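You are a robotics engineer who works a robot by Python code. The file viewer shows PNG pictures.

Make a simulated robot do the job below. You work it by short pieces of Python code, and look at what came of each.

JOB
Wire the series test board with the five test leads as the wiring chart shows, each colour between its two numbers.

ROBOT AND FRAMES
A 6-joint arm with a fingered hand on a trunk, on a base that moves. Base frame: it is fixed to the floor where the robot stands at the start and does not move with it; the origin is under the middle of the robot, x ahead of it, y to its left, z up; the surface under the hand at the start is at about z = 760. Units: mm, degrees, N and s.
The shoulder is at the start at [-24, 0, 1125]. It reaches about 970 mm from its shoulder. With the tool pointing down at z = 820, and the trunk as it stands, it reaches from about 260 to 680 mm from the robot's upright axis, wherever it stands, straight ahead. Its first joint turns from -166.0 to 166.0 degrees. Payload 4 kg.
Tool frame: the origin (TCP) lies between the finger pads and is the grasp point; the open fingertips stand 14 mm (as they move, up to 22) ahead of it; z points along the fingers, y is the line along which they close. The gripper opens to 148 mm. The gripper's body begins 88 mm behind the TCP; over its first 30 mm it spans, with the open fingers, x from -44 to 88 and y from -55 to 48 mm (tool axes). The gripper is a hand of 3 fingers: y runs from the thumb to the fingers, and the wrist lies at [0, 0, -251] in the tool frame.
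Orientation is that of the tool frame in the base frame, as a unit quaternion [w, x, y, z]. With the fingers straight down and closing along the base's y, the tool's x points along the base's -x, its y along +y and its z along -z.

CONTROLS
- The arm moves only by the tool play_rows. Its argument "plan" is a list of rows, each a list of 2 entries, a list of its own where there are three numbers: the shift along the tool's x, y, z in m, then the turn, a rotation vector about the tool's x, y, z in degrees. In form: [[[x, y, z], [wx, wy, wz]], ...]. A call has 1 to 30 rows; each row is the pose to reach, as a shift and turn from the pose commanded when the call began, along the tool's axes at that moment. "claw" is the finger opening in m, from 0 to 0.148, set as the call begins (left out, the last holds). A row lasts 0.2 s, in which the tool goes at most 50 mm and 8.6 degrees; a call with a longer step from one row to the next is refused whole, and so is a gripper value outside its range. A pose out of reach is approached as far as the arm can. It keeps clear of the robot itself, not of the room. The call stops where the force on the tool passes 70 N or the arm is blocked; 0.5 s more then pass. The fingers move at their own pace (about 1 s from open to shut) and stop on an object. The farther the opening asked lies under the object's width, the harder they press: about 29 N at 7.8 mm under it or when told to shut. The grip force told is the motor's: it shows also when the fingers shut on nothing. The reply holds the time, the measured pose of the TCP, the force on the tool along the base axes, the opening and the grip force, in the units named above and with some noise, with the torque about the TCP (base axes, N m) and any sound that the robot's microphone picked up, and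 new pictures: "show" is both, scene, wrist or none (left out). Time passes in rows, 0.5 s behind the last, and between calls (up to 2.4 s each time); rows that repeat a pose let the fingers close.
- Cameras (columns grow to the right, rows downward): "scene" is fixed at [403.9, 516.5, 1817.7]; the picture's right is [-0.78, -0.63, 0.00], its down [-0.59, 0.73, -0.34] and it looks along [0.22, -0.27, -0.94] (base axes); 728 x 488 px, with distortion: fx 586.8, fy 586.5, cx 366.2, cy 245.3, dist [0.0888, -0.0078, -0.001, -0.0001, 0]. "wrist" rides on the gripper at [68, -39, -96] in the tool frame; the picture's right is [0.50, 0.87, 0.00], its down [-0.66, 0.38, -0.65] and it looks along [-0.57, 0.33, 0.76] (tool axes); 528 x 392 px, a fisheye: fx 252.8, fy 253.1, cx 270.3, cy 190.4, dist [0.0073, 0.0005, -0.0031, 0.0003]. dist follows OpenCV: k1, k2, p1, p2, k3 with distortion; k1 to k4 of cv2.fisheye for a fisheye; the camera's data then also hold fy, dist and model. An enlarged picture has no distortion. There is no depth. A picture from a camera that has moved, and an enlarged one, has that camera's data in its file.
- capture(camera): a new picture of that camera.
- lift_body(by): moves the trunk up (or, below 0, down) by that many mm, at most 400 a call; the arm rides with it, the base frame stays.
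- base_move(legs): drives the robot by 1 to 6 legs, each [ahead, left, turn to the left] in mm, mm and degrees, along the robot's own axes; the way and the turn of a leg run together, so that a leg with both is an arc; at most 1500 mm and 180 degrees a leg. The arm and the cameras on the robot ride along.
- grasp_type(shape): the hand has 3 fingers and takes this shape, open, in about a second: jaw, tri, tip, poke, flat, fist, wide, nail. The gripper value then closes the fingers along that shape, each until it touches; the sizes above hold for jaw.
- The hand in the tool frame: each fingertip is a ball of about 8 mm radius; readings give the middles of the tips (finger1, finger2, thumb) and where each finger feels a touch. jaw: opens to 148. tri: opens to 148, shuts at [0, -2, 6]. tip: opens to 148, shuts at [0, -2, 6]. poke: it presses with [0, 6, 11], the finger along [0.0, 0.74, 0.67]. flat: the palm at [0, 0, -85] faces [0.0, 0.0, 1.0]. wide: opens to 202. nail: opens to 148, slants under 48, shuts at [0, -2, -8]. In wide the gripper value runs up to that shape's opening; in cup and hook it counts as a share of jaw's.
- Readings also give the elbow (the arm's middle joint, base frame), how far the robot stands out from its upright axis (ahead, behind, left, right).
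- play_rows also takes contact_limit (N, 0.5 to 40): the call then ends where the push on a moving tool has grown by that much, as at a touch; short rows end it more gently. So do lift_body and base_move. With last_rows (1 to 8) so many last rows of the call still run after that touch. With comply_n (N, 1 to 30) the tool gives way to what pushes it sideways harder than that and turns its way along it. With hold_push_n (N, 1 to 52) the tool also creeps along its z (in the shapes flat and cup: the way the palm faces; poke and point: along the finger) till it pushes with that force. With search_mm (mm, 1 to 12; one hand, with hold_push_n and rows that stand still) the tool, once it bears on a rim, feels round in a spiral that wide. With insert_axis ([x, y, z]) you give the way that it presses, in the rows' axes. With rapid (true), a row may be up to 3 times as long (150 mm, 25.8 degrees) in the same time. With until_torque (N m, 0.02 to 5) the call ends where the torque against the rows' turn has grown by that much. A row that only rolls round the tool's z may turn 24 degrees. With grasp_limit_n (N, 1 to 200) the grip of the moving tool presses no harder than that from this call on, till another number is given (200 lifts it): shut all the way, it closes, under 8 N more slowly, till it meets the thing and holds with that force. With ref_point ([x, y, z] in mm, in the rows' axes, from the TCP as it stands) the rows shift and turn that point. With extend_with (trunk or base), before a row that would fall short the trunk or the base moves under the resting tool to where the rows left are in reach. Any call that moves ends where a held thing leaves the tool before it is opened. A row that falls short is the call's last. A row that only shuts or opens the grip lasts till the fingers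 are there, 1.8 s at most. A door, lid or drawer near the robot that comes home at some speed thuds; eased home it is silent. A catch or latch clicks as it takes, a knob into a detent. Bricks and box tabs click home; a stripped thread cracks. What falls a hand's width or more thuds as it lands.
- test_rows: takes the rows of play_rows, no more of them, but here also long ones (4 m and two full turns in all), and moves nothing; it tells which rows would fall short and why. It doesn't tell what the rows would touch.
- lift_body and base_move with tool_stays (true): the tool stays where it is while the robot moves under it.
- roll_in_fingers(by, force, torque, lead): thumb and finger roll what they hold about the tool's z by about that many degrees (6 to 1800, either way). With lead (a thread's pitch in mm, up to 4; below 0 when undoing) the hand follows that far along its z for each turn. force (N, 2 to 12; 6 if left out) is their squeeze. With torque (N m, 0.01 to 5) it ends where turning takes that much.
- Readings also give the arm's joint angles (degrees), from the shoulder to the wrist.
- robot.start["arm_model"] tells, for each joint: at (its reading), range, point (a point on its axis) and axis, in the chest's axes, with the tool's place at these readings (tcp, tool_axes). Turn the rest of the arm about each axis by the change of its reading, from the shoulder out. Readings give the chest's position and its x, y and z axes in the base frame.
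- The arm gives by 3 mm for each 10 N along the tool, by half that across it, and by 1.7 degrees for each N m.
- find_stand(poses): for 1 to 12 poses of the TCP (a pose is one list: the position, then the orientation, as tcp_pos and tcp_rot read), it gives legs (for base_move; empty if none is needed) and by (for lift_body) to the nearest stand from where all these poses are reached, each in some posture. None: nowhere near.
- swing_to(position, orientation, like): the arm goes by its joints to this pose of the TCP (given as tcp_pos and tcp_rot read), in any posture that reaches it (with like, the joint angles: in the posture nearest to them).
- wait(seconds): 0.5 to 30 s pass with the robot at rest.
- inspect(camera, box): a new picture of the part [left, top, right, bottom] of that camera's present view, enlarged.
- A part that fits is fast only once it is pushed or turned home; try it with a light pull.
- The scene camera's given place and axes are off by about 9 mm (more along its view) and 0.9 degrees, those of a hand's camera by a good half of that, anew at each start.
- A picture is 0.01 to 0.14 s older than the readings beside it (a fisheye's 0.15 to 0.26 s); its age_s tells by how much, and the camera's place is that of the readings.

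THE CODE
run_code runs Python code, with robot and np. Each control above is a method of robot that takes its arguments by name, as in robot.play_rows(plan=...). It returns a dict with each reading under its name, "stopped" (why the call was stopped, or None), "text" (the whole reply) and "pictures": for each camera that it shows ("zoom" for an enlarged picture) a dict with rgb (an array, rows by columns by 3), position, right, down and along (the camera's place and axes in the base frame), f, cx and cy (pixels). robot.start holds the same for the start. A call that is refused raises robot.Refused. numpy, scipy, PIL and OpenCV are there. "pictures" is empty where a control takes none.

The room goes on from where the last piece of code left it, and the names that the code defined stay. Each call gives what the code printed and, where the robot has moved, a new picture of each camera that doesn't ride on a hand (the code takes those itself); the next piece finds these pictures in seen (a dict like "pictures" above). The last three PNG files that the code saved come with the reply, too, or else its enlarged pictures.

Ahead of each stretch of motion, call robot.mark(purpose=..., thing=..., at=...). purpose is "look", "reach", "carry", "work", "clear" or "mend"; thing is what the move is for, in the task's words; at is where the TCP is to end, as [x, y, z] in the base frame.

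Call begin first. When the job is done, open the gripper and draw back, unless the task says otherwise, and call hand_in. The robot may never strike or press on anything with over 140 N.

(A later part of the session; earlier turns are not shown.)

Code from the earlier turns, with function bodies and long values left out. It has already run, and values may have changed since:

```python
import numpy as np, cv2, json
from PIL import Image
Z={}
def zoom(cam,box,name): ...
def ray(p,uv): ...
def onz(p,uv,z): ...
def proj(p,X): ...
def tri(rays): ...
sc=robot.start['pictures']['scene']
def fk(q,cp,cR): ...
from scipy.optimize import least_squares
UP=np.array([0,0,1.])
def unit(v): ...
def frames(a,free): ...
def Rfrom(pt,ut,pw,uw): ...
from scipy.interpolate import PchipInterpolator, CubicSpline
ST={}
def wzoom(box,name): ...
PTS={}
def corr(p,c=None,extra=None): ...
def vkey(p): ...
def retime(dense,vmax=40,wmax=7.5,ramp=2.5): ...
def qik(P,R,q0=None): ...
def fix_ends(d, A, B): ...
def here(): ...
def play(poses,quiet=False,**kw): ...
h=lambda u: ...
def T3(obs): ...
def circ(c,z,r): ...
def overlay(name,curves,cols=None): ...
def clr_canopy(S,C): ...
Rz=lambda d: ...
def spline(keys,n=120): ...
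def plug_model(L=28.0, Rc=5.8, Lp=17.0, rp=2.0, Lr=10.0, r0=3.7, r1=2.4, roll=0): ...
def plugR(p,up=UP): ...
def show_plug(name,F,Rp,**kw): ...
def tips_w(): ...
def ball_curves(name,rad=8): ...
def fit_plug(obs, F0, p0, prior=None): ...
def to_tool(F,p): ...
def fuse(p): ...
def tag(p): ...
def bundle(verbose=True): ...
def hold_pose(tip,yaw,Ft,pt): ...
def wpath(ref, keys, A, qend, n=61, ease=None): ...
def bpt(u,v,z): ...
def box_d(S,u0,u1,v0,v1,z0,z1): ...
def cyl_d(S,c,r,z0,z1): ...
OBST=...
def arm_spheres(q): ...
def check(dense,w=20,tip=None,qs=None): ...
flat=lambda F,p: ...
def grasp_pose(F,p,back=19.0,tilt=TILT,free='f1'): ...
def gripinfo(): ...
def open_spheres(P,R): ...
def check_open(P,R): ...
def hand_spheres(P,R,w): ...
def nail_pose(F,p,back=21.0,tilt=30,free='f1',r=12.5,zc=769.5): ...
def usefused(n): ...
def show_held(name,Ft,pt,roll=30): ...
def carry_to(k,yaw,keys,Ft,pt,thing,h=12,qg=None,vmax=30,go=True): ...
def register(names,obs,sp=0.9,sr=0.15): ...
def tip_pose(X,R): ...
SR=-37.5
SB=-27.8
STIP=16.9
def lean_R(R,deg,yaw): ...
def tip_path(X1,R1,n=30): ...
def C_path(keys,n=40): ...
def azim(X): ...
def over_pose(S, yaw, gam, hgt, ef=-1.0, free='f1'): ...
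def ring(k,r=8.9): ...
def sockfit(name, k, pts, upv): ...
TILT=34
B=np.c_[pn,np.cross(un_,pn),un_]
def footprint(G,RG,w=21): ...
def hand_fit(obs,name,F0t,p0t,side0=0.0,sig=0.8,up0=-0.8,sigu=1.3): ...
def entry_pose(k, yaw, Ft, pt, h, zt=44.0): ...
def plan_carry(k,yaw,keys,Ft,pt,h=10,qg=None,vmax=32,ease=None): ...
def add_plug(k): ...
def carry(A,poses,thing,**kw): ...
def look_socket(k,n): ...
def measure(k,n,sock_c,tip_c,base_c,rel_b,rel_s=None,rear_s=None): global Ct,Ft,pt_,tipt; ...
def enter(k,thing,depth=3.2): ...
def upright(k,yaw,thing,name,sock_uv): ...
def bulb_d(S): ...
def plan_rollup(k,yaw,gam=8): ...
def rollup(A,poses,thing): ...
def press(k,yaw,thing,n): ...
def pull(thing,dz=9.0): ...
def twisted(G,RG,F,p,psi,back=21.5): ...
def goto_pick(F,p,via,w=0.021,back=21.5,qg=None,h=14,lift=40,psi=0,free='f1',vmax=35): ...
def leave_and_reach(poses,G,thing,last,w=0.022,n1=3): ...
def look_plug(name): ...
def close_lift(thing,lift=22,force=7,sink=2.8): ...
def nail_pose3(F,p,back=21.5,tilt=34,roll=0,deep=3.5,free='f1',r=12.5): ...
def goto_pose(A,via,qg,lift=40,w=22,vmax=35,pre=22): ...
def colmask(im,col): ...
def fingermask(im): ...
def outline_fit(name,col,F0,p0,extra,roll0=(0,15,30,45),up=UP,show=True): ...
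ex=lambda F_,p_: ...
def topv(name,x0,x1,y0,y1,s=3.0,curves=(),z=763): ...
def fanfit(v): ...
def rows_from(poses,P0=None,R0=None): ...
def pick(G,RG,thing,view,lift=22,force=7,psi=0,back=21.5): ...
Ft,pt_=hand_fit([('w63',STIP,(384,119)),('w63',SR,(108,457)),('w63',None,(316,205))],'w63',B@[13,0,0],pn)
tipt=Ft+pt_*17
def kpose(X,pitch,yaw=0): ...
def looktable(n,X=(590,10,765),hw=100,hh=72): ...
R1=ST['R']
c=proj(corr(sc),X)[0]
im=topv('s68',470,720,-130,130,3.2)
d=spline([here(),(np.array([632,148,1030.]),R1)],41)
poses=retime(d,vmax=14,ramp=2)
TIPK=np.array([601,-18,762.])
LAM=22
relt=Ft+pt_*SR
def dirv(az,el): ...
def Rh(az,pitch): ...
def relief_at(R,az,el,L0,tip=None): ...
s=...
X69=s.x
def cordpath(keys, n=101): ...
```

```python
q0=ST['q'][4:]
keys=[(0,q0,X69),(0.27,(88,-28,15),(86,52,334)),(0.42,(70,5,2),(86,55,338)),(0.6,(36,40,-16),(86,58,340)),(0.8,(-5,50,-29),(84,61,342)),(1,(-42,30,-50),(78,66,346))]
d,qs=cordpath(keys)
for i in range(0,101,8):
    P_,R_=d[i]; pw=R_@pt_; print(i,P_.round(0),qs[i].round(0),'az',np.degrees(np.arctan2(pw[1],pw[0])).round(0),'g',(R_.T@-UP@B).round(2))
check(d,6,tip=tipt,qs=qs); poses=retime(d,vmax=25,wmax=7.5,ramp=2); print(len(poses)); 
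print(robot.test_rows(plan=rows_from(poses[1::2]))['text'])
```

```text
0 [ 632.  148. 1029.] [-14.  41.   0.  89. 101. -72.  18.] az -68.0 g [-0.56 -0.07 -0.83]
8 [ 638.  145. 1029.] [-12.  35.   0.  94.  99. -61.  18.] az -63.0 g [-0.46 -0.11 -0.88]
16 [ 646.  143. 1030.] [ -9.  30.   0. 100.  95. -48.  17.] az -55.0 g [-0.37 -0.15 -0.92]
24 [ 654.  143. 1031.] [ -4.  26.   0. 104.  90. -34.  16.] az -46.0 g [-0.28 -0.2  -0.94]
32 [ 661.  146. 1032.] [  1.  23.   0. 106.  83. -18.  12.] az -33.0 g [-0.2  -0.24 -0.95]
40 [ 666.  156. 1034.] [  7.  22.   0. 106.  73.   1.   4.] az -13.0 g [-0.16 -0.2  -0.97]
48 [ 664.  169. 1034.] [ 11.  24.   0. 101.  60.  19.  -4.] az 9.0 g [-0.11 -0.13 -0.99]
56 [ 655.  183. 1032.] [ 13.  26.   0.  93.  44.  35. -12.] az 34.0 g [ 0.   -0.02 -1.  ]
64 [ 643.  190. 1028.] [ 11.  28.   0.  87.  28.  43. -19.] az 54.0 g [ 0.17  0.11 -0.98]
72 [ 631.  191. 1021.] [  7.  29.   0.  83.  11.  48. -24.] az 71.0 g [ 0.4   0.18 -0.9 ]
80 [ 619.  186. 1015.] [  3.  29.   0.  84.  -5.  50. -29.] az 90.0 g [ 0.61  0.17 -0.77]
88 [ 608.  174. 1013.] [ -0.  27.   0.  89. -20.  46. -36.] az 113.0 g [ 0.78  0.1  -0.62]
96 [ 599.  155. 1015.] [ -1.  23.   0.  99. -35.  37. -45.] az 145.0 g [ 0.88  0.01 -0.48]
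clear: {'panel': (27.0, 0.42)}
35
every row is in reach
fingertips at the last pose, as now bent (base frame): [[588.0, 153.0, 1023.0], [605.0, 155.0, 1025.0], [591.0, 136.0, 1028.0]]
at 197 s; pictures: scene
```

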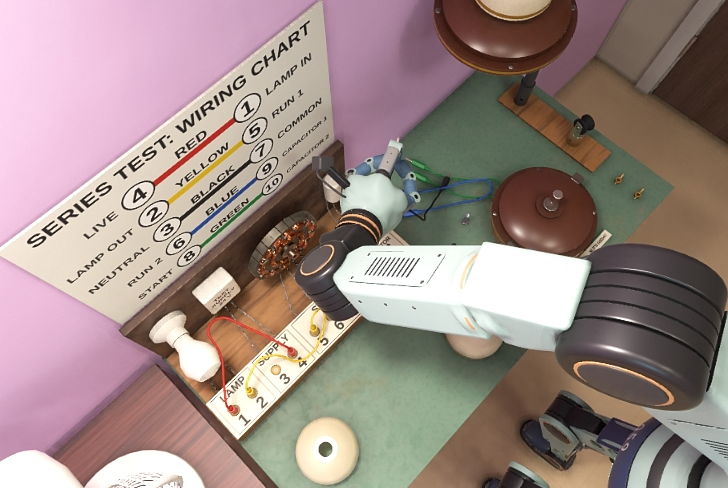

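```python
DP=d; poses=retime(DP[:61],vmax=25,wmax=7.5,ramp=2); print(len(poses))
robot.mark(purpose='mend',thing='black test lead',at=poses[-1][0].round().tolist())
r=play(poses); gripinfo(); looktable(70,(590,0,765),80,58)
```

```text
20
time: 201.1 | tcp_pos: [649.3, 186.1, 1029.1] | tcp_rot: [0.004, 0.795, 0.551, 0.255] | ft_force: [-0.5, 0.0, -1.0] | wrist_torque: [0.02, 0.0, 0.02] | width: 5.6 | grip_force: 5.0 | fingertips: [[6.7, 4.0, -10.5], [-10.6, 8.6, -7.3], [0.1, -12.6, -7.2]] | touch: [[0.3, 2.4, -3.0], [-7.5, 2.6, -1.6], [-4.0, -8.4, -2.8]] | joint angles: [12.3, 27.5, 0.0, 89.2, 36.1, 40.0, -16.2] | joints allow a turn about the tool's z of: [180.0, -150.0]
tips [[0.6, -0.1, 13.1], [-8.1, -12.7, 3.3], [-9.2, 11.0, 2.5]] touch [[-0.5, -1.9, 3.3], [-5.2, -6.0, -1.6], [-7.9, 5.3, -2.0]]
at 201 s; pictures: scene, w70f.png, s70.png
```

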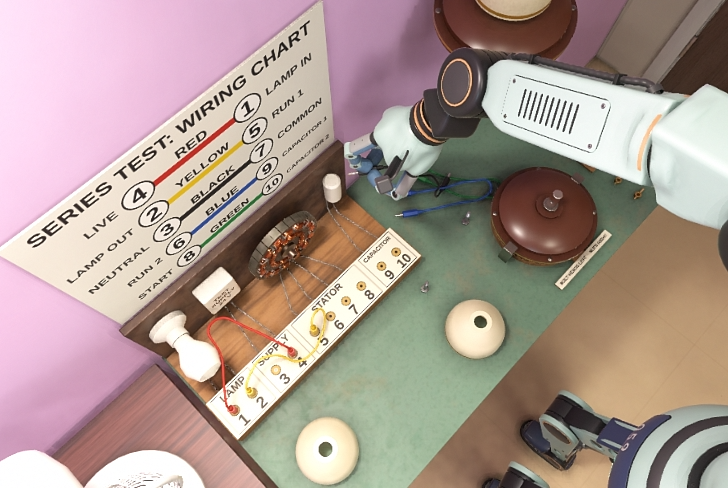

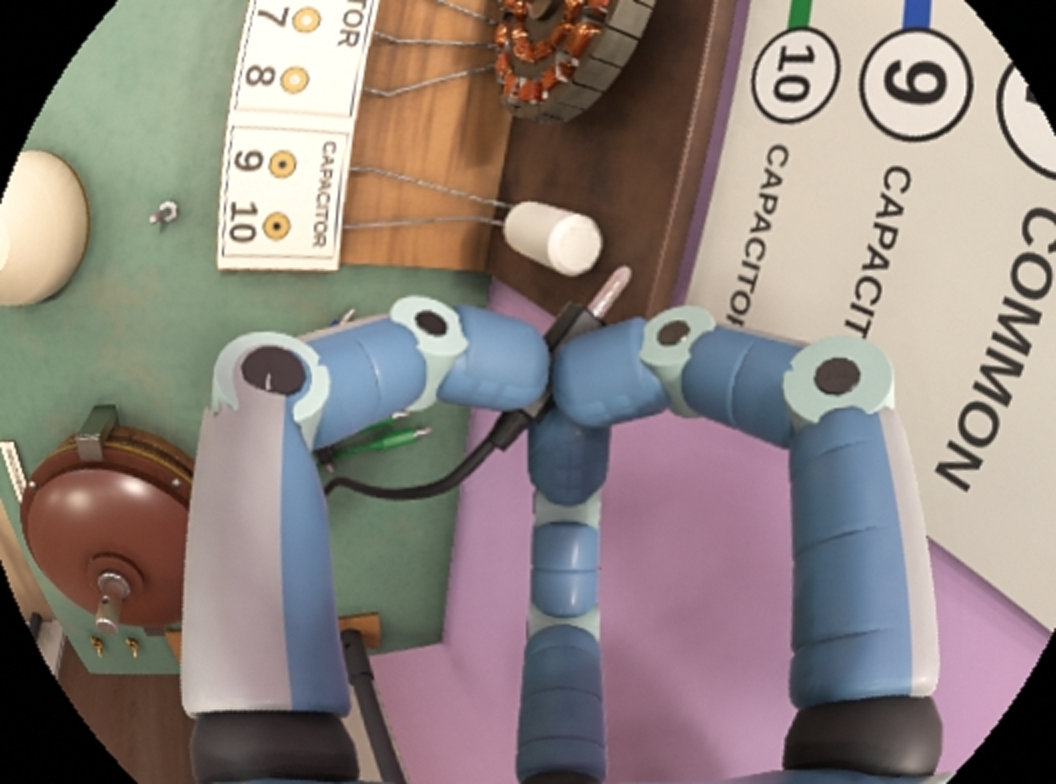

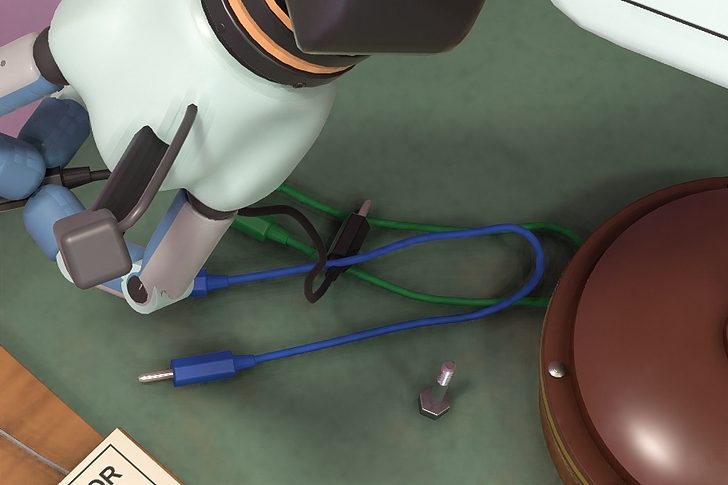

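```python
poses=retime([here()]+DP[62:],vmax=25,wmax=7.5,ramp=2); print(len(poses))
robot.mark(purpose='mend',thing='black test lead',at=poses[-1][0].round().tolist())
r=play(poses); gripinfo(); looktable(71,(590,0,765),80,58); wzoom([200,150,400,370],'w71')
```

```text
18
time: 205.1 | tcp_pos: [594.9, 145.1, 1018.3] | tcp_rot: [0.213, 0.058, 0.961, -0.167] | ft_force: [0.1, 0.4, 0.0] | wrist_torque: [-0.01, 0.0, 0.03] | width: 6.3 | grip_force: 4.8 | fingertips: [[6.3, 4.1, -11.0], [-10.6, 8.6, -7.3], [0.1, -12.5, -8.7]] | touch: [[0.3, 3.0, -4.1], [-8.1, 1.7, -1.2], [-3.8, -8.5, -2.2]] | joint angles: [0.2, 20.7, 0.0, 103.9, -42.7, 30.2, -49.2] | joints allow a turn about the tool's z of: [220.0, -120.0]
tips [[0.1, -0.4, 13.3], [-8.1, -12.7, 3.3], [-10.0, 10.9, 3.8]] touch [[-0.8, -2.4, 4.4], [-5.8, -5.5, -2.5], [-7.5, 5.5, -2.4]]
at 205 s; pictures: scene, w71f.png, s71.png, w71.png
```

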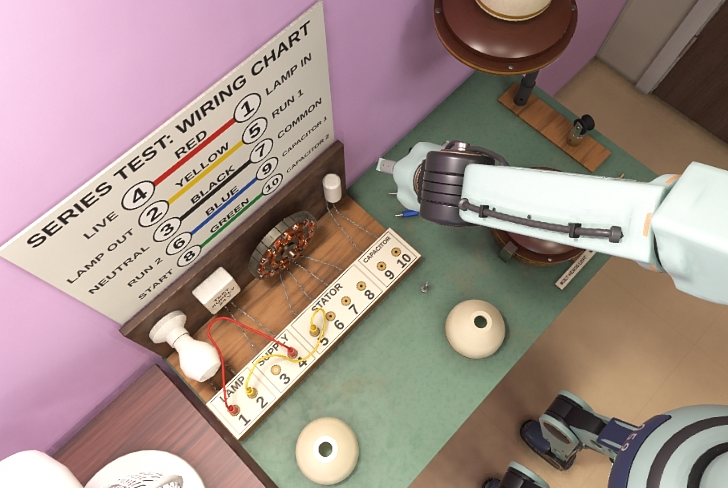

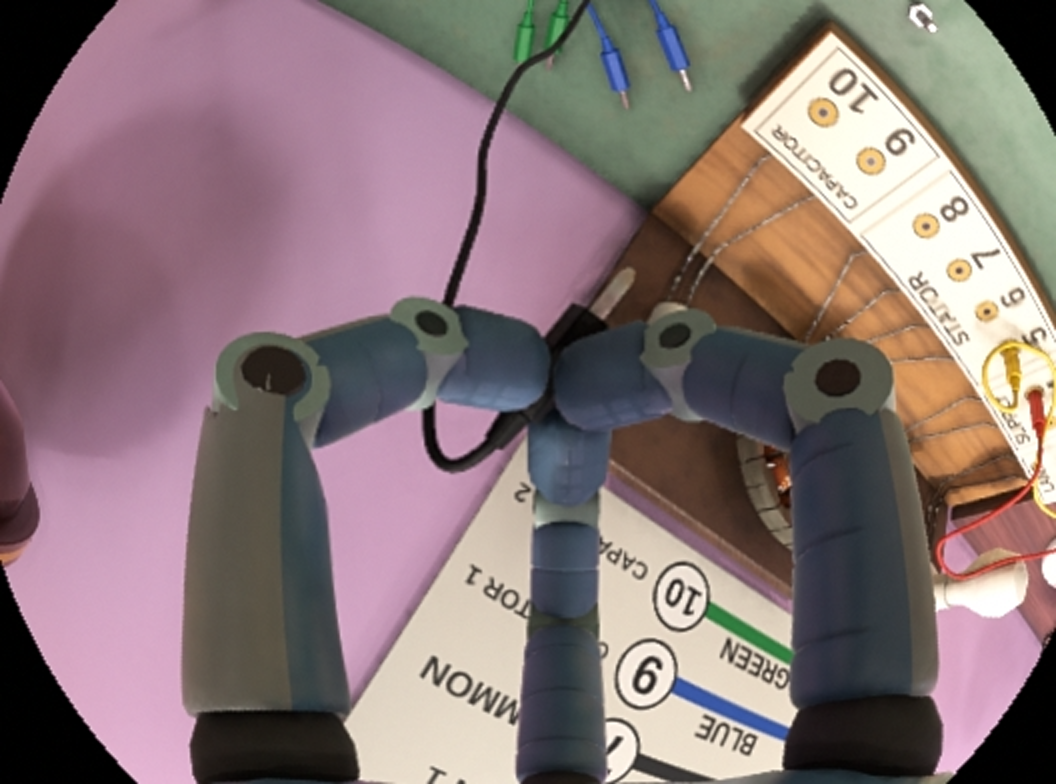

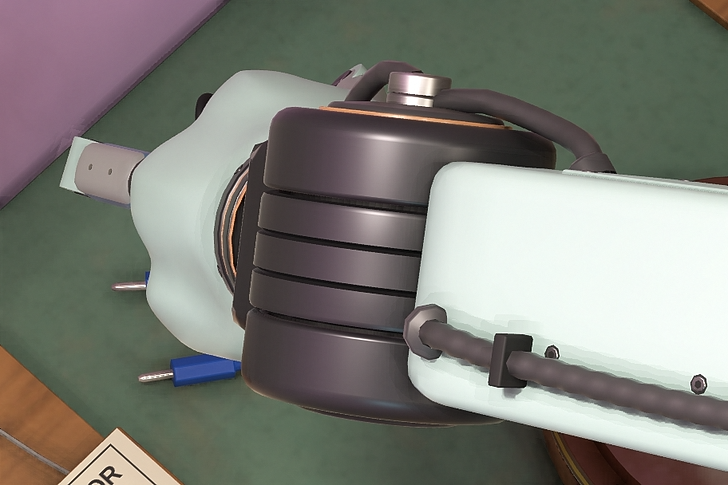

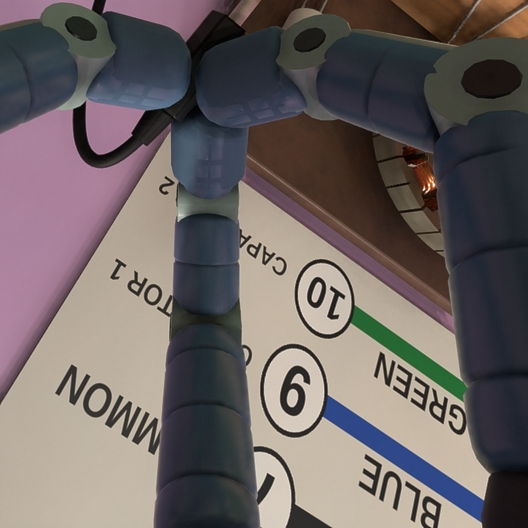

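```python
R1=ST['R']; s=least_squares(lambda x:relief_at(R1,*x)-(ST['P']+R1@relt),[80,65,340]); print(s.x)
def cordmove(xs,vmax=16,n=41):
    R1=ST['R']; d=spline([here()]+[(relief_at(R1,*x)-R1@relt,R1) for x in xs],n); q=ST['q'].copy(); qs=[]
    for P,R in d: q,e=qik(P,R,q); qs.append(q)
    check(d,6,tip=tipt,qs=qs); return retime(d,vmax=vmax,ramp=2)
poses=cordmove([(70,74,351),(50,81,357)]); print(len(poses),poses[-1][0])
robot.mark(purpose='mend',thing='black test lead',at=poses[-1][0].round().tolist())
r=play(poses); gripinfo(); looktable(72,(590,20,765),80,58)
zoom('scene',[int(c[0]-30),int(c[1]-18),int(c[0]+24),int(c[1]+18)],'s72z')
```

```text
[ 78.39  65.81 347.92]
clear: {'fan': (29.4, 1.0)}
9 [ 590.02   49.61 1058.98]
time: 207.7 | tcp_pos: [591.1, 50.4, 1057.1] | tcp_rot: [0.215, 0.061, 0.959, -0.171] | ft_force: [-1.6, 8.7, -4.7] | wrist_torque: [-0.44, -0.23, -0.28] | width: 5.3 | grip_force: 7.5 | fingertips: [[6.3, 4.1, -11.0], [-9.2, 9.4, -7.1], [-0.7, -11.1, -7.6]] | touch: [[-0.2, 4.2, -4.1], [-7.3, 2.8, 0.1], [-6.4, -55.2, -60.2]] | joint angles: [11.4, 18.0, 0.0, 101.2, -30.7, 29.0, -69.9] | joints allow a turn about the tool's z of: [240.0, -100.0]
tips [[0.1, -0.4, 13.3], [-6.7, -12.7, 4.1], [-9.4, 9.3, 2.9]] touch [[-0.7, -3.7, 4.5], [-4.0, -6.1, -2.8], [-61.1, 44.6, 31.4]]
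at 208 s; pictures: scene, w72f.png, s72.png, s72z.png
```

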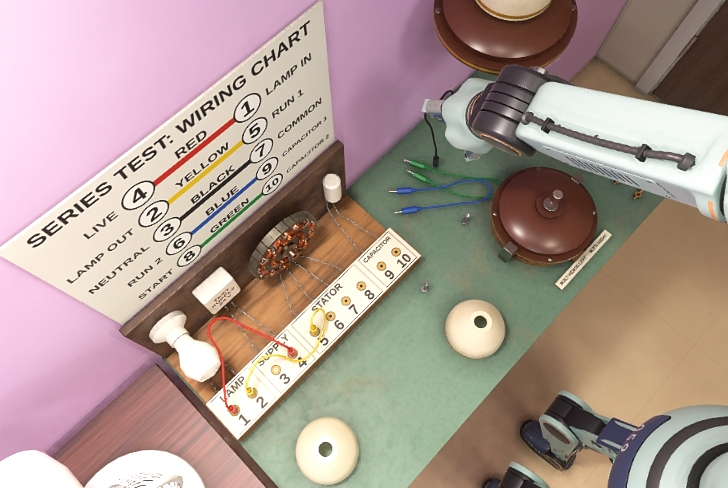

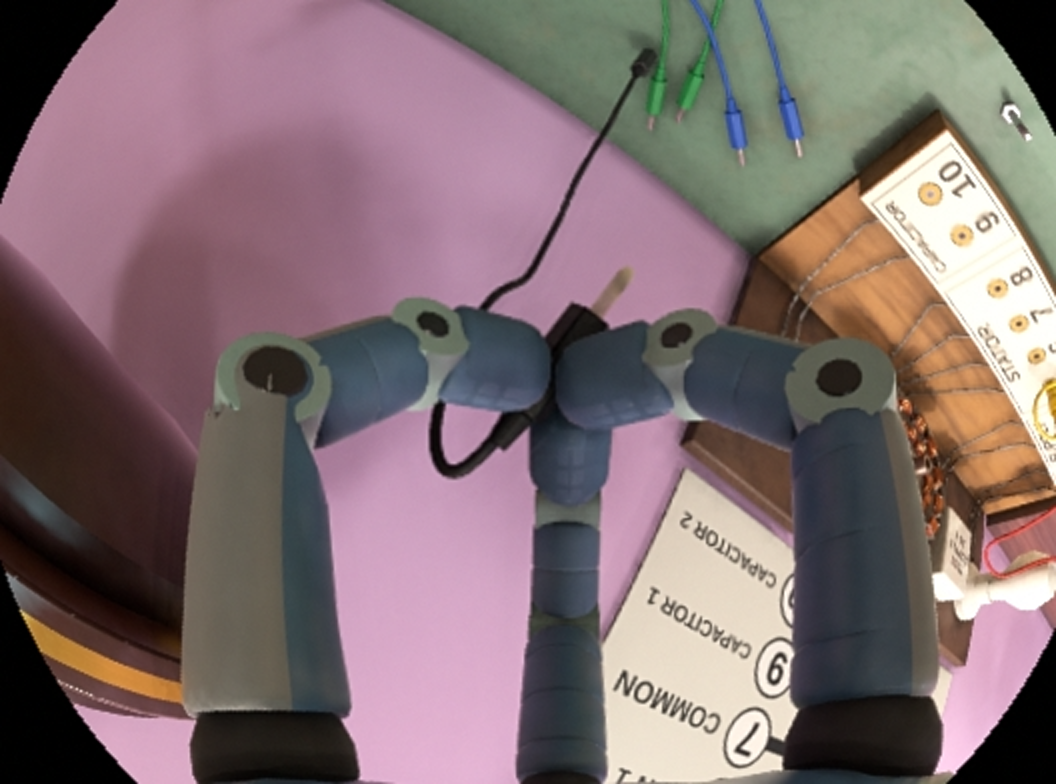

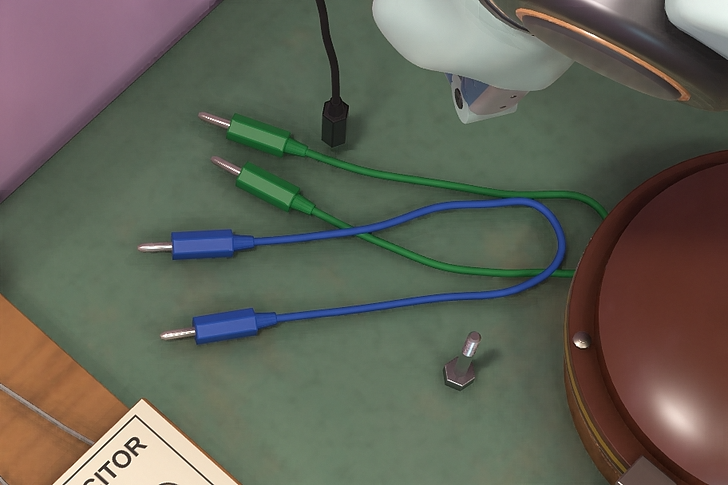

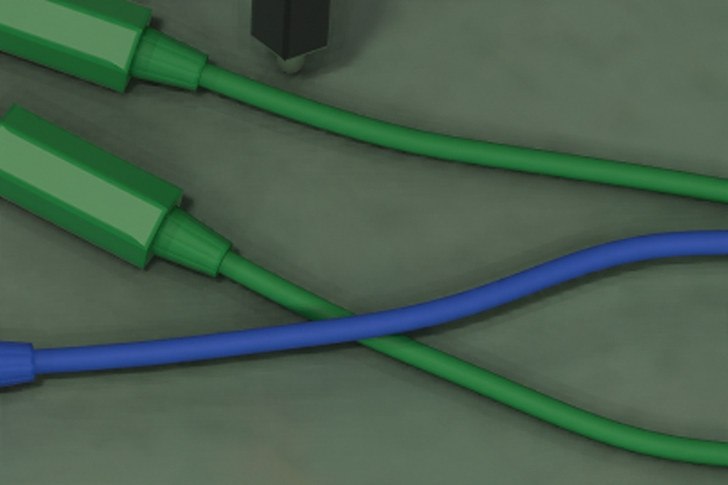

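```python
Xc=ST['P']+ST['R']@np.array([-6.4,-55.2,-60.2]); print('contact',Xc, np.linalg.norm(Xc[:2]-[633,-125]))
# dangling plug from the two cameras
wzoom([290,5,350,65],'w72')
cs=proj(corr(sc),Xc)[0]; print(cs)
zoom('scene',[420,0,600,120],'s72fan')
```

```text
contact [ 562.74   19.91 1127.65] 161.04853555113334
[494.25  83.71]
at 208 s; pictures: w72.png, s72fan.png
```

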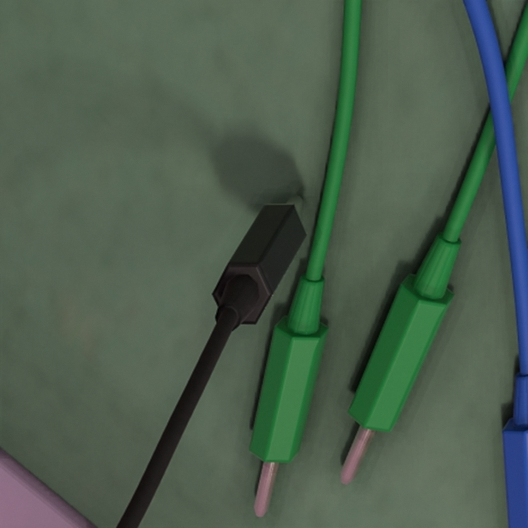

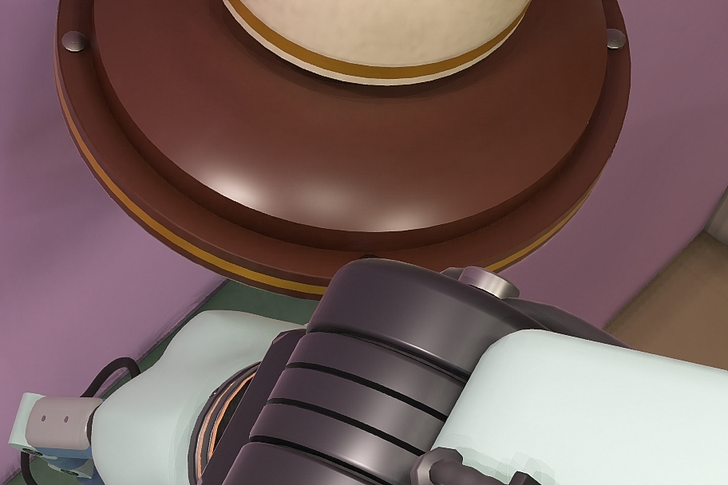

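```python
c=corr(Z['s72fan']); pts=np.array([(55,30),(62,90),(100,160),(170,230),(250,268),(540,232),(600,160),(630,70),(626,10)])
for z in (1120,1135,1150):
    X=np.array([onz(c,u,z) for u in pts])[:,:2]
    s=least_squares(lambda x:np.linalg.norm(X-x[:2],axis=1)-x[2],[600,-80,100]); print(z,s.x.round(1),np.abs(s.fun).max().round(1),'contact r',np.linalg.norm(Xc[:2]-s.x[:2]).round(1))
X,e=tri([ray(corr(Z['s72z']),(290,70)),ray(corr(Z['w72']),(300,199))]); print('k1 tip',X,e)
cs=proj(corr(sc),np.array([605,440,820.]))[0]
zoom('scene',[int(cs[0]-75),int(cs[1]-60),int(cs[0]+75),int(cs[1]+55)],'s72b')
```

```text
1120 [623.  -95.8 101.9] 2.3 contact r 130.4
1135 [618.1 -82.4  99.7] 2.3 contact r 116.4
1150 [613.1 -69.1  97.4] 2.2 contact r 102.3
k1 tip [633.34 -14.06 756.4 ] [np.float64(0.03431799702571548), np.float64(0.03431799702570905)]
at 208 s; pictures: s72b.png
```

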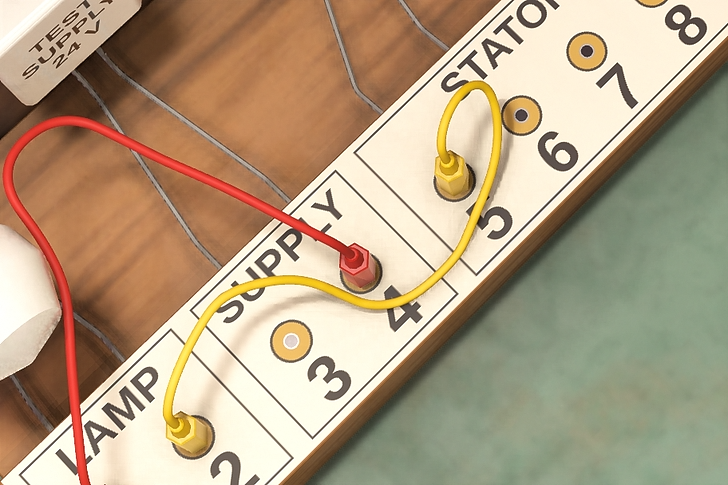

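View w61.png

```text
The path w61.png is not an absolute path, it should start with `/`. Maybe you meant /w61.png?
```

```python
OBST['fan']=lambda S:np.minimum(cyl_d(S,np.array([611,-69]),104,1112,1500),cyl_d(S,np.array([613,-72]),92,1080,1500))
check([here()]*2,6,tip=tipt,qs=[ST['q']]*2)
Image.fromarray(Z['w61']['rgb']).save('z.png')
def trace(imA,ptsA,imB,curveB,zs=np.arange(795,885,0.5),hint=None):
    # for each point in A: heights where its ray projects on the polyline in B
    cb=np.array(curveB,float); t=np.r_[0,np.cumsum(np.linalg.norm(np.diff(cb,axis=0),axis=1))]; cb=PchipInterpolator(t,cb)(np.arange(0,t[-1],1))
    out=[]
    for u in ptsA:
        X=np.array([onz(corr(Z[imA]),u,z) for z in zs]); uv=proj(corr(Z[imB]),X); dd=np.linalg.norm(uv[:,None]-cb[None],axis=2).min(1)
        m=[i for i in range(1,len(zs)-1) if dd[i]<=dd[i-1] and dd[i]<dd[i+1] and dd[i]<14]
        out.append([(X[i].round(0).tolist(),round(dd[i],1)) for i in m]); print(u,out[-1])
    return out
```

```text
clear: {'fan': (-11.4, 0.0)}
at 208 s; pictures: z.png
```

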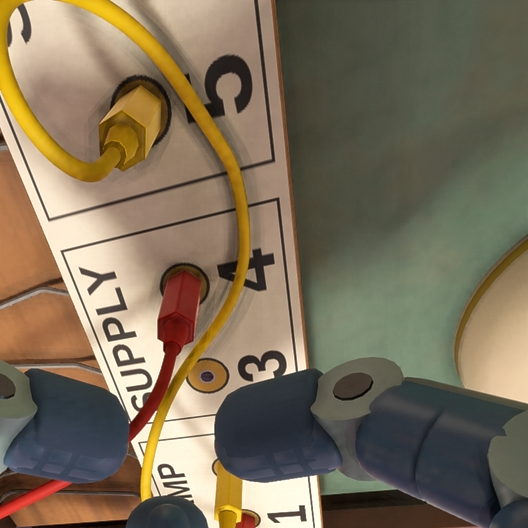

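```python
Yw=[(112,160),(92,172),(50,150),(15,100),(3,40),(20,5),(70,-5),(110,10),(150,48),(195,105),(228,160),(243,230),(238,285),(215,328),(180,375),(158,420),(147,470),(145,500)]
Ys=[(444,160),(443,135),(450,108),(468,88),(485,87),(496,110),(497,150),(487,195),(468,240),(440,276),(400,301),(365,303),(330,291),(290,280),(250,286),(215,305),(190,345),(176,385),(170,415)]
o=trace('s72b',Ys,'w61',Yw)
Rw_=[(172,355),(163,390),(145,420),(130,440),(65,483),(20,503),(0,512)]
Rs_=[(345,250),(320,236),(280,216),(230,191),(180,167)]
o=trace('s72b',Rs_,'w61',Rw_)
for yaw in (-20,-10,-6,0,6,12,20):
    A=entry_pose(3,yaw,Ft,pt_,-6); print(yaw,end=' '); check([A]*2,6)
    A=over_pose(PTS['S3'],yaw,9,20,ef=-1.5); print('    press',end=' '); check([A]*2,8)
```

```text
(444, 160) [([601.0, 394.0, 840.0], np.float64(0.5))]
(443, 135) [([605.0, 388.0, 854.0], np.float64(0.3))]
(450, 108) [([610.0, 378.0, 854.0], np.float64(0.4))]
(468, 88) [([616.0, 363.0, 824.0], np.float64(2.7)), ([615.0, 364.0, 827.0], np.float64(2.5)), ([615.0, 364.0, 828.0], np.float64(2.5)), ([615.0, 364.0, 830.0], np.float64(2.5)), ([614.0, 364.0, 830.0], np.float64(2.5)), ([614.0, 365.0, 832.0], np.float64(2.5)), ([613.0, 365.0, 835.0], np.float64(2.7))]
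(485, 87) [([602.0, 365.0, 864.0], np.float64(9.0)), ([602.0, 365.0, 864.0], np.float64(9.0)), ([602.0, 365.0, 865.0], np.float64(9.1))]
(496, 110) [([599.0, 365.0, 834.0], np.float64(0.2))]
(497, 150) [([592.0, 374.0, 814.0], np.float64(0.5)), ([592.0, 374.0, 815.0], np.float64(0.2))]
(487, 195) [([582.0, 392.0, 823.0], np.float64(1.0)), ([582.0, 392.0, 824.0], np.float64(0.7)), ([582.0, 392.0, 826.0], np.float64(0.3)), ([581.0, 392.0, 828.0], np.float64(0.1)), ([581.0, 393.0, 829.0], np.float64(0.4)), ([572.0, 398.0, 876.0], np.float64(0.0))]
(468, 240) [([581.0, 408.0, 796.0], np.float64(1.9)), ([581.0, 408.0, 797.0], np.float64(1.8)), ([581.0, 408.0, 798.0], np.float64(1.7)), ([581.0, 408.0, 800.0], np.float64(1.7)), ([581.0, 408.0, 801.0], np.float64(1.7)), ([580.0, 408.0, 802.0], np.float64(1.7)), ([580.0, 408.0, 804.0], np.float64(1.8)), ([580.0, 409.0, 806.0], np.float64(1.8)), ([579.0, 409.0, 807.0], np.float64(2.0))]
(440, 276) [([581.0, 426.0, 797.0], np.float64(0.4)), ([581.0, 426.0, 798.0], np.float64(0.1))]
(400, 301) [([586.0, 444.0, 804.0], np.float64(0.4))]
(365, 303) [([594.0, 454.0, 812.0], np.float64(0.4))]
(330, 291) [([606.0, 459.0, 823.0], np.float64(0.4))]
(290, 280) [([617.0, 466.0, 839.0], np.float64(0.3))]
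(250, 286) [([625.0, 478.0, 852.0], np.float64(0.2))]
(215, 305) [([632.0, 492.0, 846.0], np.float64(0.4))]
(190, 345) []
(176, 385) []
(170, 415) []
(345, 250) [([606.0, 445.0, 852.0], np.float64(0.4))]
(320, 236) [([613.0, 448.0, 868.0], np.float64(0.3))]
(280, 216) [([628.0, 452.0, 875.0], np.float64(0.5))]
(230, 191) [([649.0, 457.0, 876.0], np.float64(0.5))]
(180, 167) []
-20 clear: {'strip': (2.3, 0.0), 'base': (24.3, 0.0), 'lamp': (28.5, 0.0), 'plug2': (17.7, 0.0), 'plug4': (-4.3, 0.0), 'can2': (34.4, 0.0)}
    press clear: {'strip': (6.6, 0.0), 'base': (28.6, 0.0), 'lamp': (20.4, 0.0), 'plug5': (25.6, 0.0), 'plug2': (15.3, 0.0), 'plug4': (-10.0, 0.0)}
-10 clear: {'strip': (2.3, 0.0), 'base': (24.3, 0.0), 'lamp': (34.9, 0.0), 'plug2': (14.2, 0.0), 'plug4': (-4.4, 0.0), 'can2': (32.9, 0.0)}
    press clear: {'strip': (6.6, 0.0), 'base': (28.6, 0.0), 'lamp': (23.8, 0.0), 'plug5': (30.0, 0.0), 'plug2': (8.2, 0.0), 'plug4': (-3.4, 0.0)}
-6 clear: {'strip': (2.3, 0.0), 'base': (24.3, 0.0), 'plug5': (34.3, 0.0), 'plug2': (13.2, 0.0), 'plug4': (-4.0, 0.0), 'can2': (33.1, 0.0)}
    press clear: {'strip': (6.6, 0.0), 'base': (28.6, 0.0), 'lamp': (25.8, 0.0), 'plug5': (32.5, 0.0), 'plug2': (5.4, 0.0), 'plug1': (32.6, 0.0), 'plug4': (-0.8, 0.0)}
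0 clear: {'strip': (2.3, 0.0), 'base': (24.3, 0.0), 'plug5': (33.5, 0.0), 'plug2': (11.8, 0.0), 'plug4': (-2.7, 0.0), 'can2': (34.3, 0.0)}
    press clear: {'strip': (6.6, 0.0), 'base': (28.6, 0.0), 'lamp': (29.3, 0.0), 'plug2': (1.4, 0.0), 'plug1': (29.0, 0.0), 'plug4': (2.9, 0.0)}
6 clear: {'strip': (2.3, 0.0), 'base': (24.3, 0.0), 'plug5': (33.4, 0.0), 'plug2': (10.7, 0.0), 'plug4': (-0.7, 0.0)}
    press clear: {'strip': (6.6, 0.0), 'base': (28.6, 0.0), 'lamp': (33.3, 0.0), 'plug2': (-2.2, 0.0), 'plug1': (26.3, 0.0), 'plug4': (6.6, 0.0)}
12 clear: {'strip': (2.3, 0.0), 'base': (24.3, 0.0), 'plug5': (34.2, 0.0), 'plug2': (10.2, 0.0), 'plug4': (1.7, 0.0)}
    press clear: {'strip': (6.6, 0.0), 'base': (28.6, 0.0), 'plug2': (-4.9, 0.0), 'plug1': (24.6, 0.0), 'plug4': (9.6, 0.0)}
20 clear: {'strip': (2.3, 0.0), 'base': (24.3, 0.0), 'plug2': (10.4, 0.0), 'plug4': (5.0, 0.0)}
    press clear: {'strip': (6.6, 0.0), 'base': (28.6, 0.0), 'plug2': (-6.0, 0.0), 'plug1': (24.2, 0.0), 'plug4': (13.3, 0.0)}
at 208 s; pictures: none, as the robot has not moved
```

```python
def kpath(keys,n=121,endpose=None):
    # keys: (t, wrist joints, TCP position); first key is the present state
    ts=[k[0] for k in keys]; fq=PchipInterpolator(ts,np.array([k[1] for k in keys],float)); fx=PchipInterpolator(ts,np.array([k[2] for k in keys],float))
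    q=ST['q'].copy(); out=[]; qs=[]
    for t in np.linspace(ts[0],ts[-1],n):
        q[4:]=fq(t)
        def res(x):
            qq=q.copy(); qq[[0,1,3]]=x; return fk(qq,ST['cp'],ST['cR'])[0]-fx(t)
        q[[0,1,3]]=least_squares(res,q[[0,1,3]],method='lm').x; out.append(fk(q,ST['cp'],ST['cR'])[:2]); qs.append(q.copy())
    return fix_ends(out,here(),out[-1] if endpose is None else endpose),np.array(qs)
def showpath(d,qs,step=10):
    for i in list(range(0,len(d),step)):
        P_,R_=d[i]; z=R_[:,2]; pw=R_@pt_; print(i,P_.round(0),qs[i].round(0),'pin az',np.degrees(np.arctan2(pw[1],pw[0])).round(0),'g',(R_.T@-UP@B).round(2))
A=entry_pose(3,10,Ft,pt_,11); qe,e=qik(*A,[-20,45,0,110,20,-25,-125]); print(A[0],qe,e)
for P_,az,pi in [((555,160,1138),157,-62),((380,345,1065),158,-52),((470,400,985),160,-60),((560,455,905),172,-70)]:
    q,e=qik(np.array(P_,float),Rh(az,pi),np.array([0,10,0,110,-30,30,-70.])); print(P_,q.round(0),round(e,2))
    q,e=qik(np.array(P_,float),Rh(az,pi),np.array([0,10,0,110,30,-30,-130.])); print('     ',q.round(0),round(e,2))
```

```text
[614.74 484.48 842.46] [ -26.22   45.39    0.    104.31   35.18  -23.89 -135.29] 4.25932980057398e-13
(555, 160, 1138) [  4.   5.   0. 105. -14.  37. -91.] 0.0
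      [  4.   5.   0. 105. -14.  37. -91.] 0.0
(380, 345, 1065) [-27.  -5.   0. 129. -26.  40. -53.] 0.0
      [ -27.   -5.    0.  129.  154.  -40. -233.] 0.0
(470, 400, 985) [-30.  15.   0. 120. -51.  31. -27.] 0.0
      [ -30.   15.    0.  120.  129.  -30. -207.] 0.0
(560, 455, 905) [-31.  33.   0. 110. -91.  25.   1.] 0.0
      [ -31.   33.    0.  110.   89.  -25. -179.] 0.0
at 208 s; pictures: none, as the robot has not moved
```

```python
q0=ST['q'][4:]
keys=[(0,q0,ST['P']),(0.05,q0+[1,0,0],(586,69,1064)),(0.12,(-25,31,-76),(576,98,1100)),(0.22,(-16,36,-80),(550,165,1138)),(0.36,(-16,42,-68),(470,265,1138)),(0.47,(-22,43,-58),(392,330,1092)),(0.53,(-24,41,-56),(380,346,1052)),
      (0.60,(-18,33,-62),(402,362,1018)),(0.72,(2,12,-86),(475,402,972)),(0.85,(26,-12,-118),(565,455,915)),(0.94,(33,-21,-131),(608,481,876)),(1,qe[4:],A[0])]
d,qs=kpath(keys,endpose=A); showpath(d,qs,8)
for i in range(0,16,2): print(i,round(OBST['fan'](hand_spheres(*d[i],6)).min(),1),end='; ')
check(d[14:],6,tip=tipt,qs=qs[14:])
K1=np.array([440,368,765.])
for i in range(64,121,8): P_,R_=d[i]; print(i,(R_.T@unit(K1-P_)@B).round(2),np.linalg.norm(K1-P_).round(0))
poses=retime(d,vmax=30,wmax=7,ramp=3); print(len(poses)); print(robot.test_rows(plan=rows_from(poses[1::2]+[A]))['text'])
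```

```text
0 [ 591.   50. 1057.] [ 11.  18.   0. 101. -31.  29. -70.] pin az 165.0 g [ 0.91 -0.04 -0.41]
8 [ 584.   75. 1070.] [ 10.  15.   0. 103. -29.  29. -71.] pin az 164.0 g [ 0.91 -0.02 -0.41]
16 [ 573.  105. 1106.] [  7.  10.   0. 104. -24.  32. -77.] pin az 164.0 g [ 0.91 -0.   -0.41]
24 [ 557.  151. 1135.] [  4.   5.   0. 106. -17.  35. -80.] pin az 155.0 g [ 0.89  0.07 -0.45]
32 [ 529.  199. 1138.] [ -1.   1.   0. 109. -16.  38. -78.] pin az 156.0 g [ 0.87  0.07 -0.49]
40 [ 487.  247. 1138.] [ -7.  -3.   0. 114. -16.  41. -71.] pin az 152.0 g [ 0.83  0.1  -0.54]
48 [ 439.  292. 1129.] [-14.  -8.   0. 120. -17.  43. -64.] pin az 153.0 g [ 0.81  0.11 -0.58]
56 [ 393.  329. 1094.] [-23.  -8.   0. 126. -22.  43. -58.] pin az 164.0 g [ 0.79  0.03 -0.61]
64 [ 380.  347. 1050.] [-26.  -3.   0. 128. -24.  41. -56.] pin az 171.0 g [ 0.76 -0.03 -0.65]
72 [ 402.  362. 1018.] [-23.   3.   0. 127. -18.  33. -62.] pin az 166.0 g [ 0.73  0.05 -0.68]
80 [439. 383. 992.] [-20.   8.   0. 125.  -8.  22. -74.] pin az 159.0 g [ 0.73  0.18 -0.66]
88 [484. 407. 966.] [-19.  15.   0. 123.   4.  10. -89.] pin az 153.0 g [ 0.77  0.29 -0.58]
96 [532. 436. 937.] [ -21.   24.    0.  120.   18.   -4. -107.] pin az 150.0 g [ 0.84  0.31 -0.44]
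104 [575. 461. 908.] [ -24.   32.    0.  114.   28.  -14. -121.] pin az 154.0 g [ 0.92  0.25 -0.31]
112 [607. 480. 879.] [ -25.   40.    0.  108.   33.  -21. -130.] pin az 168.0 g [ 0.96  0.16 -0.23]
120 [615. 484. 842.] [ -26.   45.    0.  104.   35.  -24. -135.] pin az -170.0 g [ 0.97  0.1  -0.21]
0 -11.4; 2 -9.8; 4 -10.2; 6 -4.0; 8 2.1; 10 8.1; 12 14.5; 14 21.8; clear: {'strip': (8.9, 1.0), 'base': (30.9, 1.0), 'fan': (21.8, 0.0), 'plug2': (22.5, 1.0), 'plug4': (13.3, 1.0)}
64 [ 0.63 -0.17 -0.76] 292.0
72 [ 0.64 -0.02 -0.77] 256.0
80 [ 0.7   0.24 -0.67] 228.0
88 [ 0.78  0.5  -0.39] 210.0
96 [0.78 0.62 0.05] 207.0
104 [0.7  0.59 0.41] 217.0
112 [0.57 0.53 0.63] 231.0
120 [0.47 0.49 0.73] 224.0
30
every row is in reach
fingertips at the last pose, as now bent (base frame): [[596.0, 484.0, 852.0], [606.0, 496.0, 857.0], [609.0, 475.0, 856.0]]
at 208 s; pictures: scene
```

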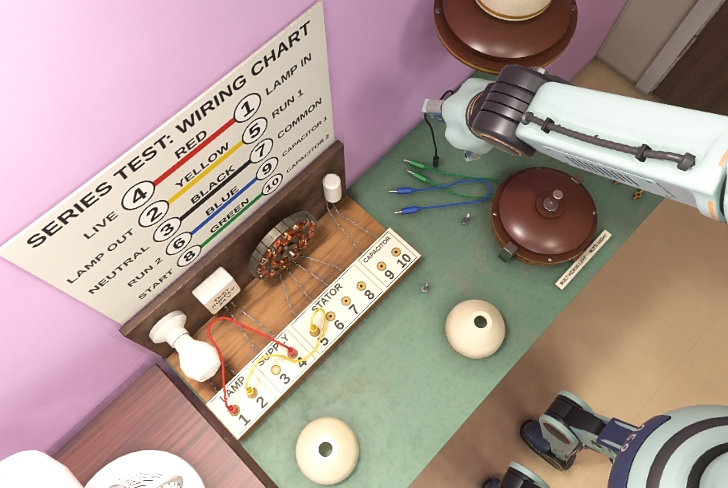

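```python
keys[1]=(0.05,q0+[1,0,0],(586,71,1060)); keys[2]=(0.12,(-25,31,-76),(576,102,1097))
d,qs=kpath(keys,endpose=A); DP=d
print([round(OBST['fan'](hand_spheres(*d[i],6)).min(),1) for i in range(0,14)])
poses=retime(DP[:71],vmax=26,wmax=7,ramp=4); print(len(poses))
robot.mark(purpose='carry',thing='black test lead',at=A[0].round().tolist())
r=play(poses); gripinfo(); looktable(73,(450,330,790),90,65)
```

```text
[np.float64(-11.4), np.float64(-11.4), np.float64(-9.3), np.float64(-9.0), np.float64(-8.4), np.float64(-5.7), np.float64(-2.6), np.float64(0.7), np.float64(3.9), np.float64(7.2), np.float64(10.4), np.float64(13.8), np.float64(17.3), np.float64(21.0)]
23
time: 212.6 | tcp_pos: [392.0, 355.2, 1032.8] | tcp_rot: [0.105, -0.083, 0.99, -0.032] | ft_force: [0.4, 0.2, -0.1] | wrist_torque: [-0.01, -0.01, 0.01] | width: 6.5 | grip_force: 4.8 | fingertips: [[7.2, 5.1, -9.9], [-9.9, 9.0, -7.2], [-0.3, -11.3, -7.7]] | touch: [[0.7, 2.7, -3.2], [-8.2, 2.4, -0.7], [-4.7, -7.6, -1.5]] | joint angles: [-23.5, 0.3, 0.0, 127.0, -17.4, 36.7, -63.2] | joints allow a turn about the tool's z of: [230.0, -110.0]
tips [[1.7, -0.8, 13.1], [-7.4, -12.7, 3.7], [-9.2, 9.6, 3.1]] touch [[-0.2, -2.0, 3.7], [-5.3, -6.2, -2.7], [-7.4, 4.2, -3.2]]
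at 213 s; pictures: scene, w73f.png, s73.png
```

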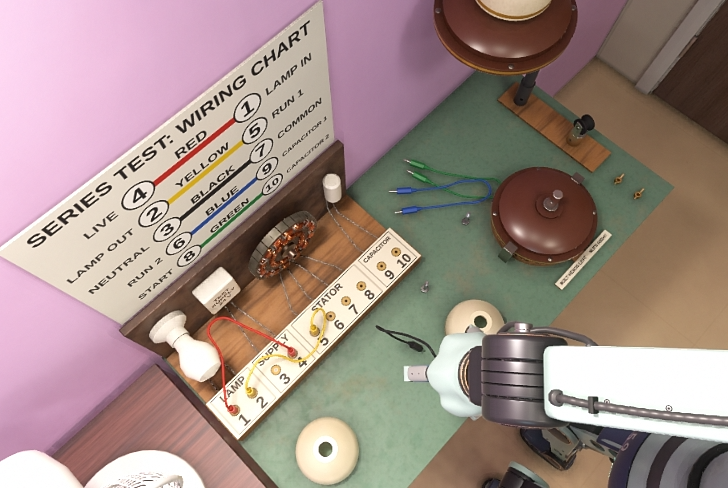

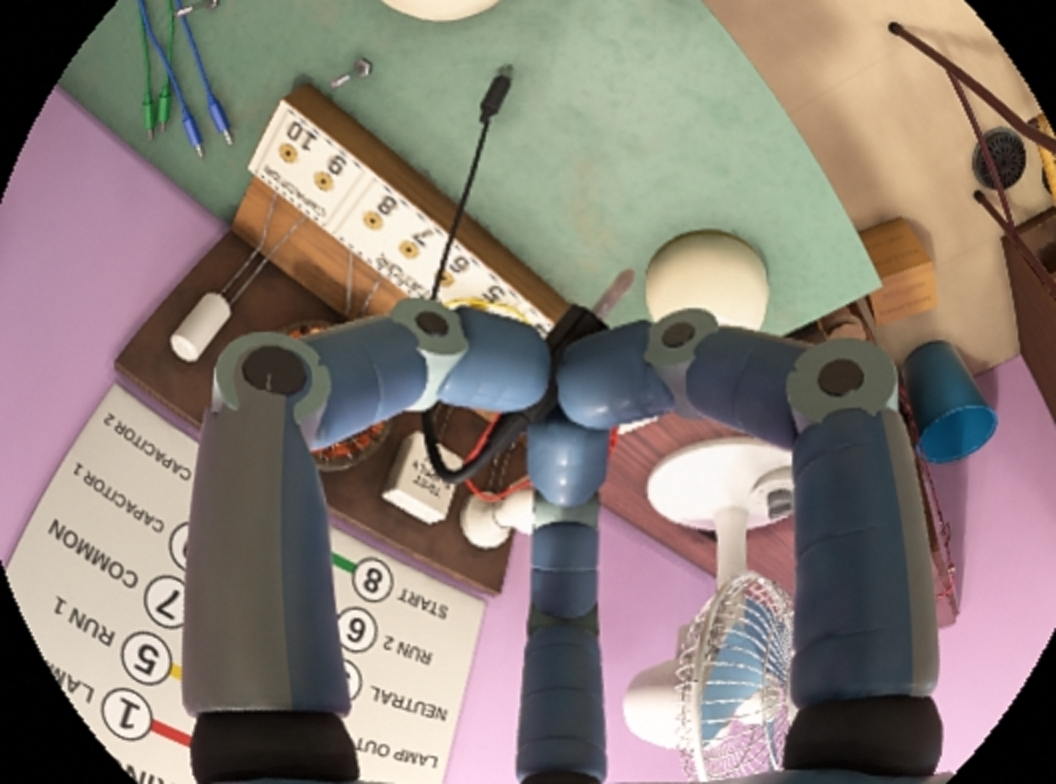

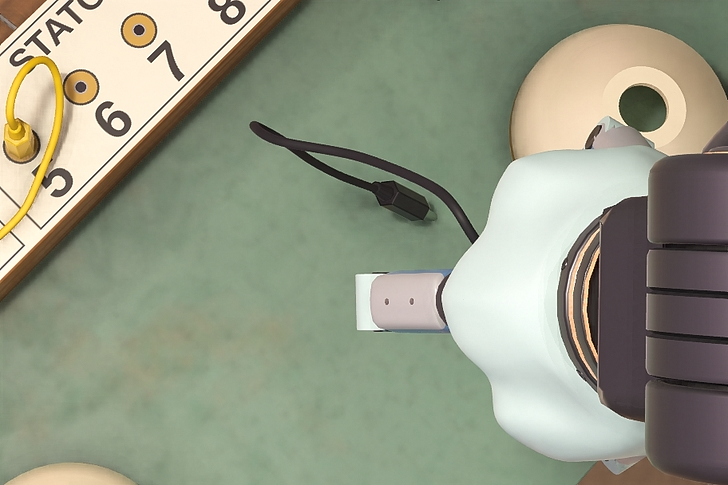

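```python
keys=[(0.575,ST['q'][4:],ST['P']),(0.72,(2,14,-84),(462,420,975)),(0.85,(26,-11,-117),(558,470,918)),(0.94,(33,-21,-131),(607,484,880)),(1,qe[4:],A[0]+[0,0,12])]
d,qs=kpath(keys,n=61,endpose=(A[0]+[0,0,12],A[1])); check(d,6,tip=tipt,qs=qs)
poses=retime(d,vmax=26,wmax=7,ramp=3); print(len(poses))
r=play(poses); gripinfo(); looktable(74,(540,400,790),90,65); wzoom([225,60,385,240],'w74')
```

```text
clear: {'strip': (20.9, 1.0), 'plug2': (32.1, 1.0), 'plug4': (23.3, 1.0)}
16
time: 216.6 | tcp_pos: [616.1, 483.6, 855.2] | tcp_rot: [0.375, -0.255, 0.89, -0.04] | ft_force: [0.5, -0.4, 0.0] | wrist_torque: [0.0, 0.01, 0.02] | width: 5.2 | grip_force: 5.2 | fingertips: [[6.4, 3.9, -10.7], [-9.5, 9.3, -6.8], [-1.0, -11.9, -7.3]] | touch: [[0.2, 2.1, -3.0], [-8.4, 3.0, 0.2], [-4.1, -7.4, -2.4]] | joint angles: [-26.5, 43.9, 0.0, 104.9, 36.8, -23.6, -137.0] | joints allow a turn about the tool's z of: [310.0, -30.0]
tips [[0.2, -0.2, 13.1], [-6.8, -12.8, 3.6], [-9.7, 9.8, 2.2]] touch [[-0.7, -1.7, 3.2], [-4.7, -6.8, -3.4], [-7.4, 4.4, -2.1]]
at 217 s; pictures: scene, w74f.png, s74.png, w74.png
```

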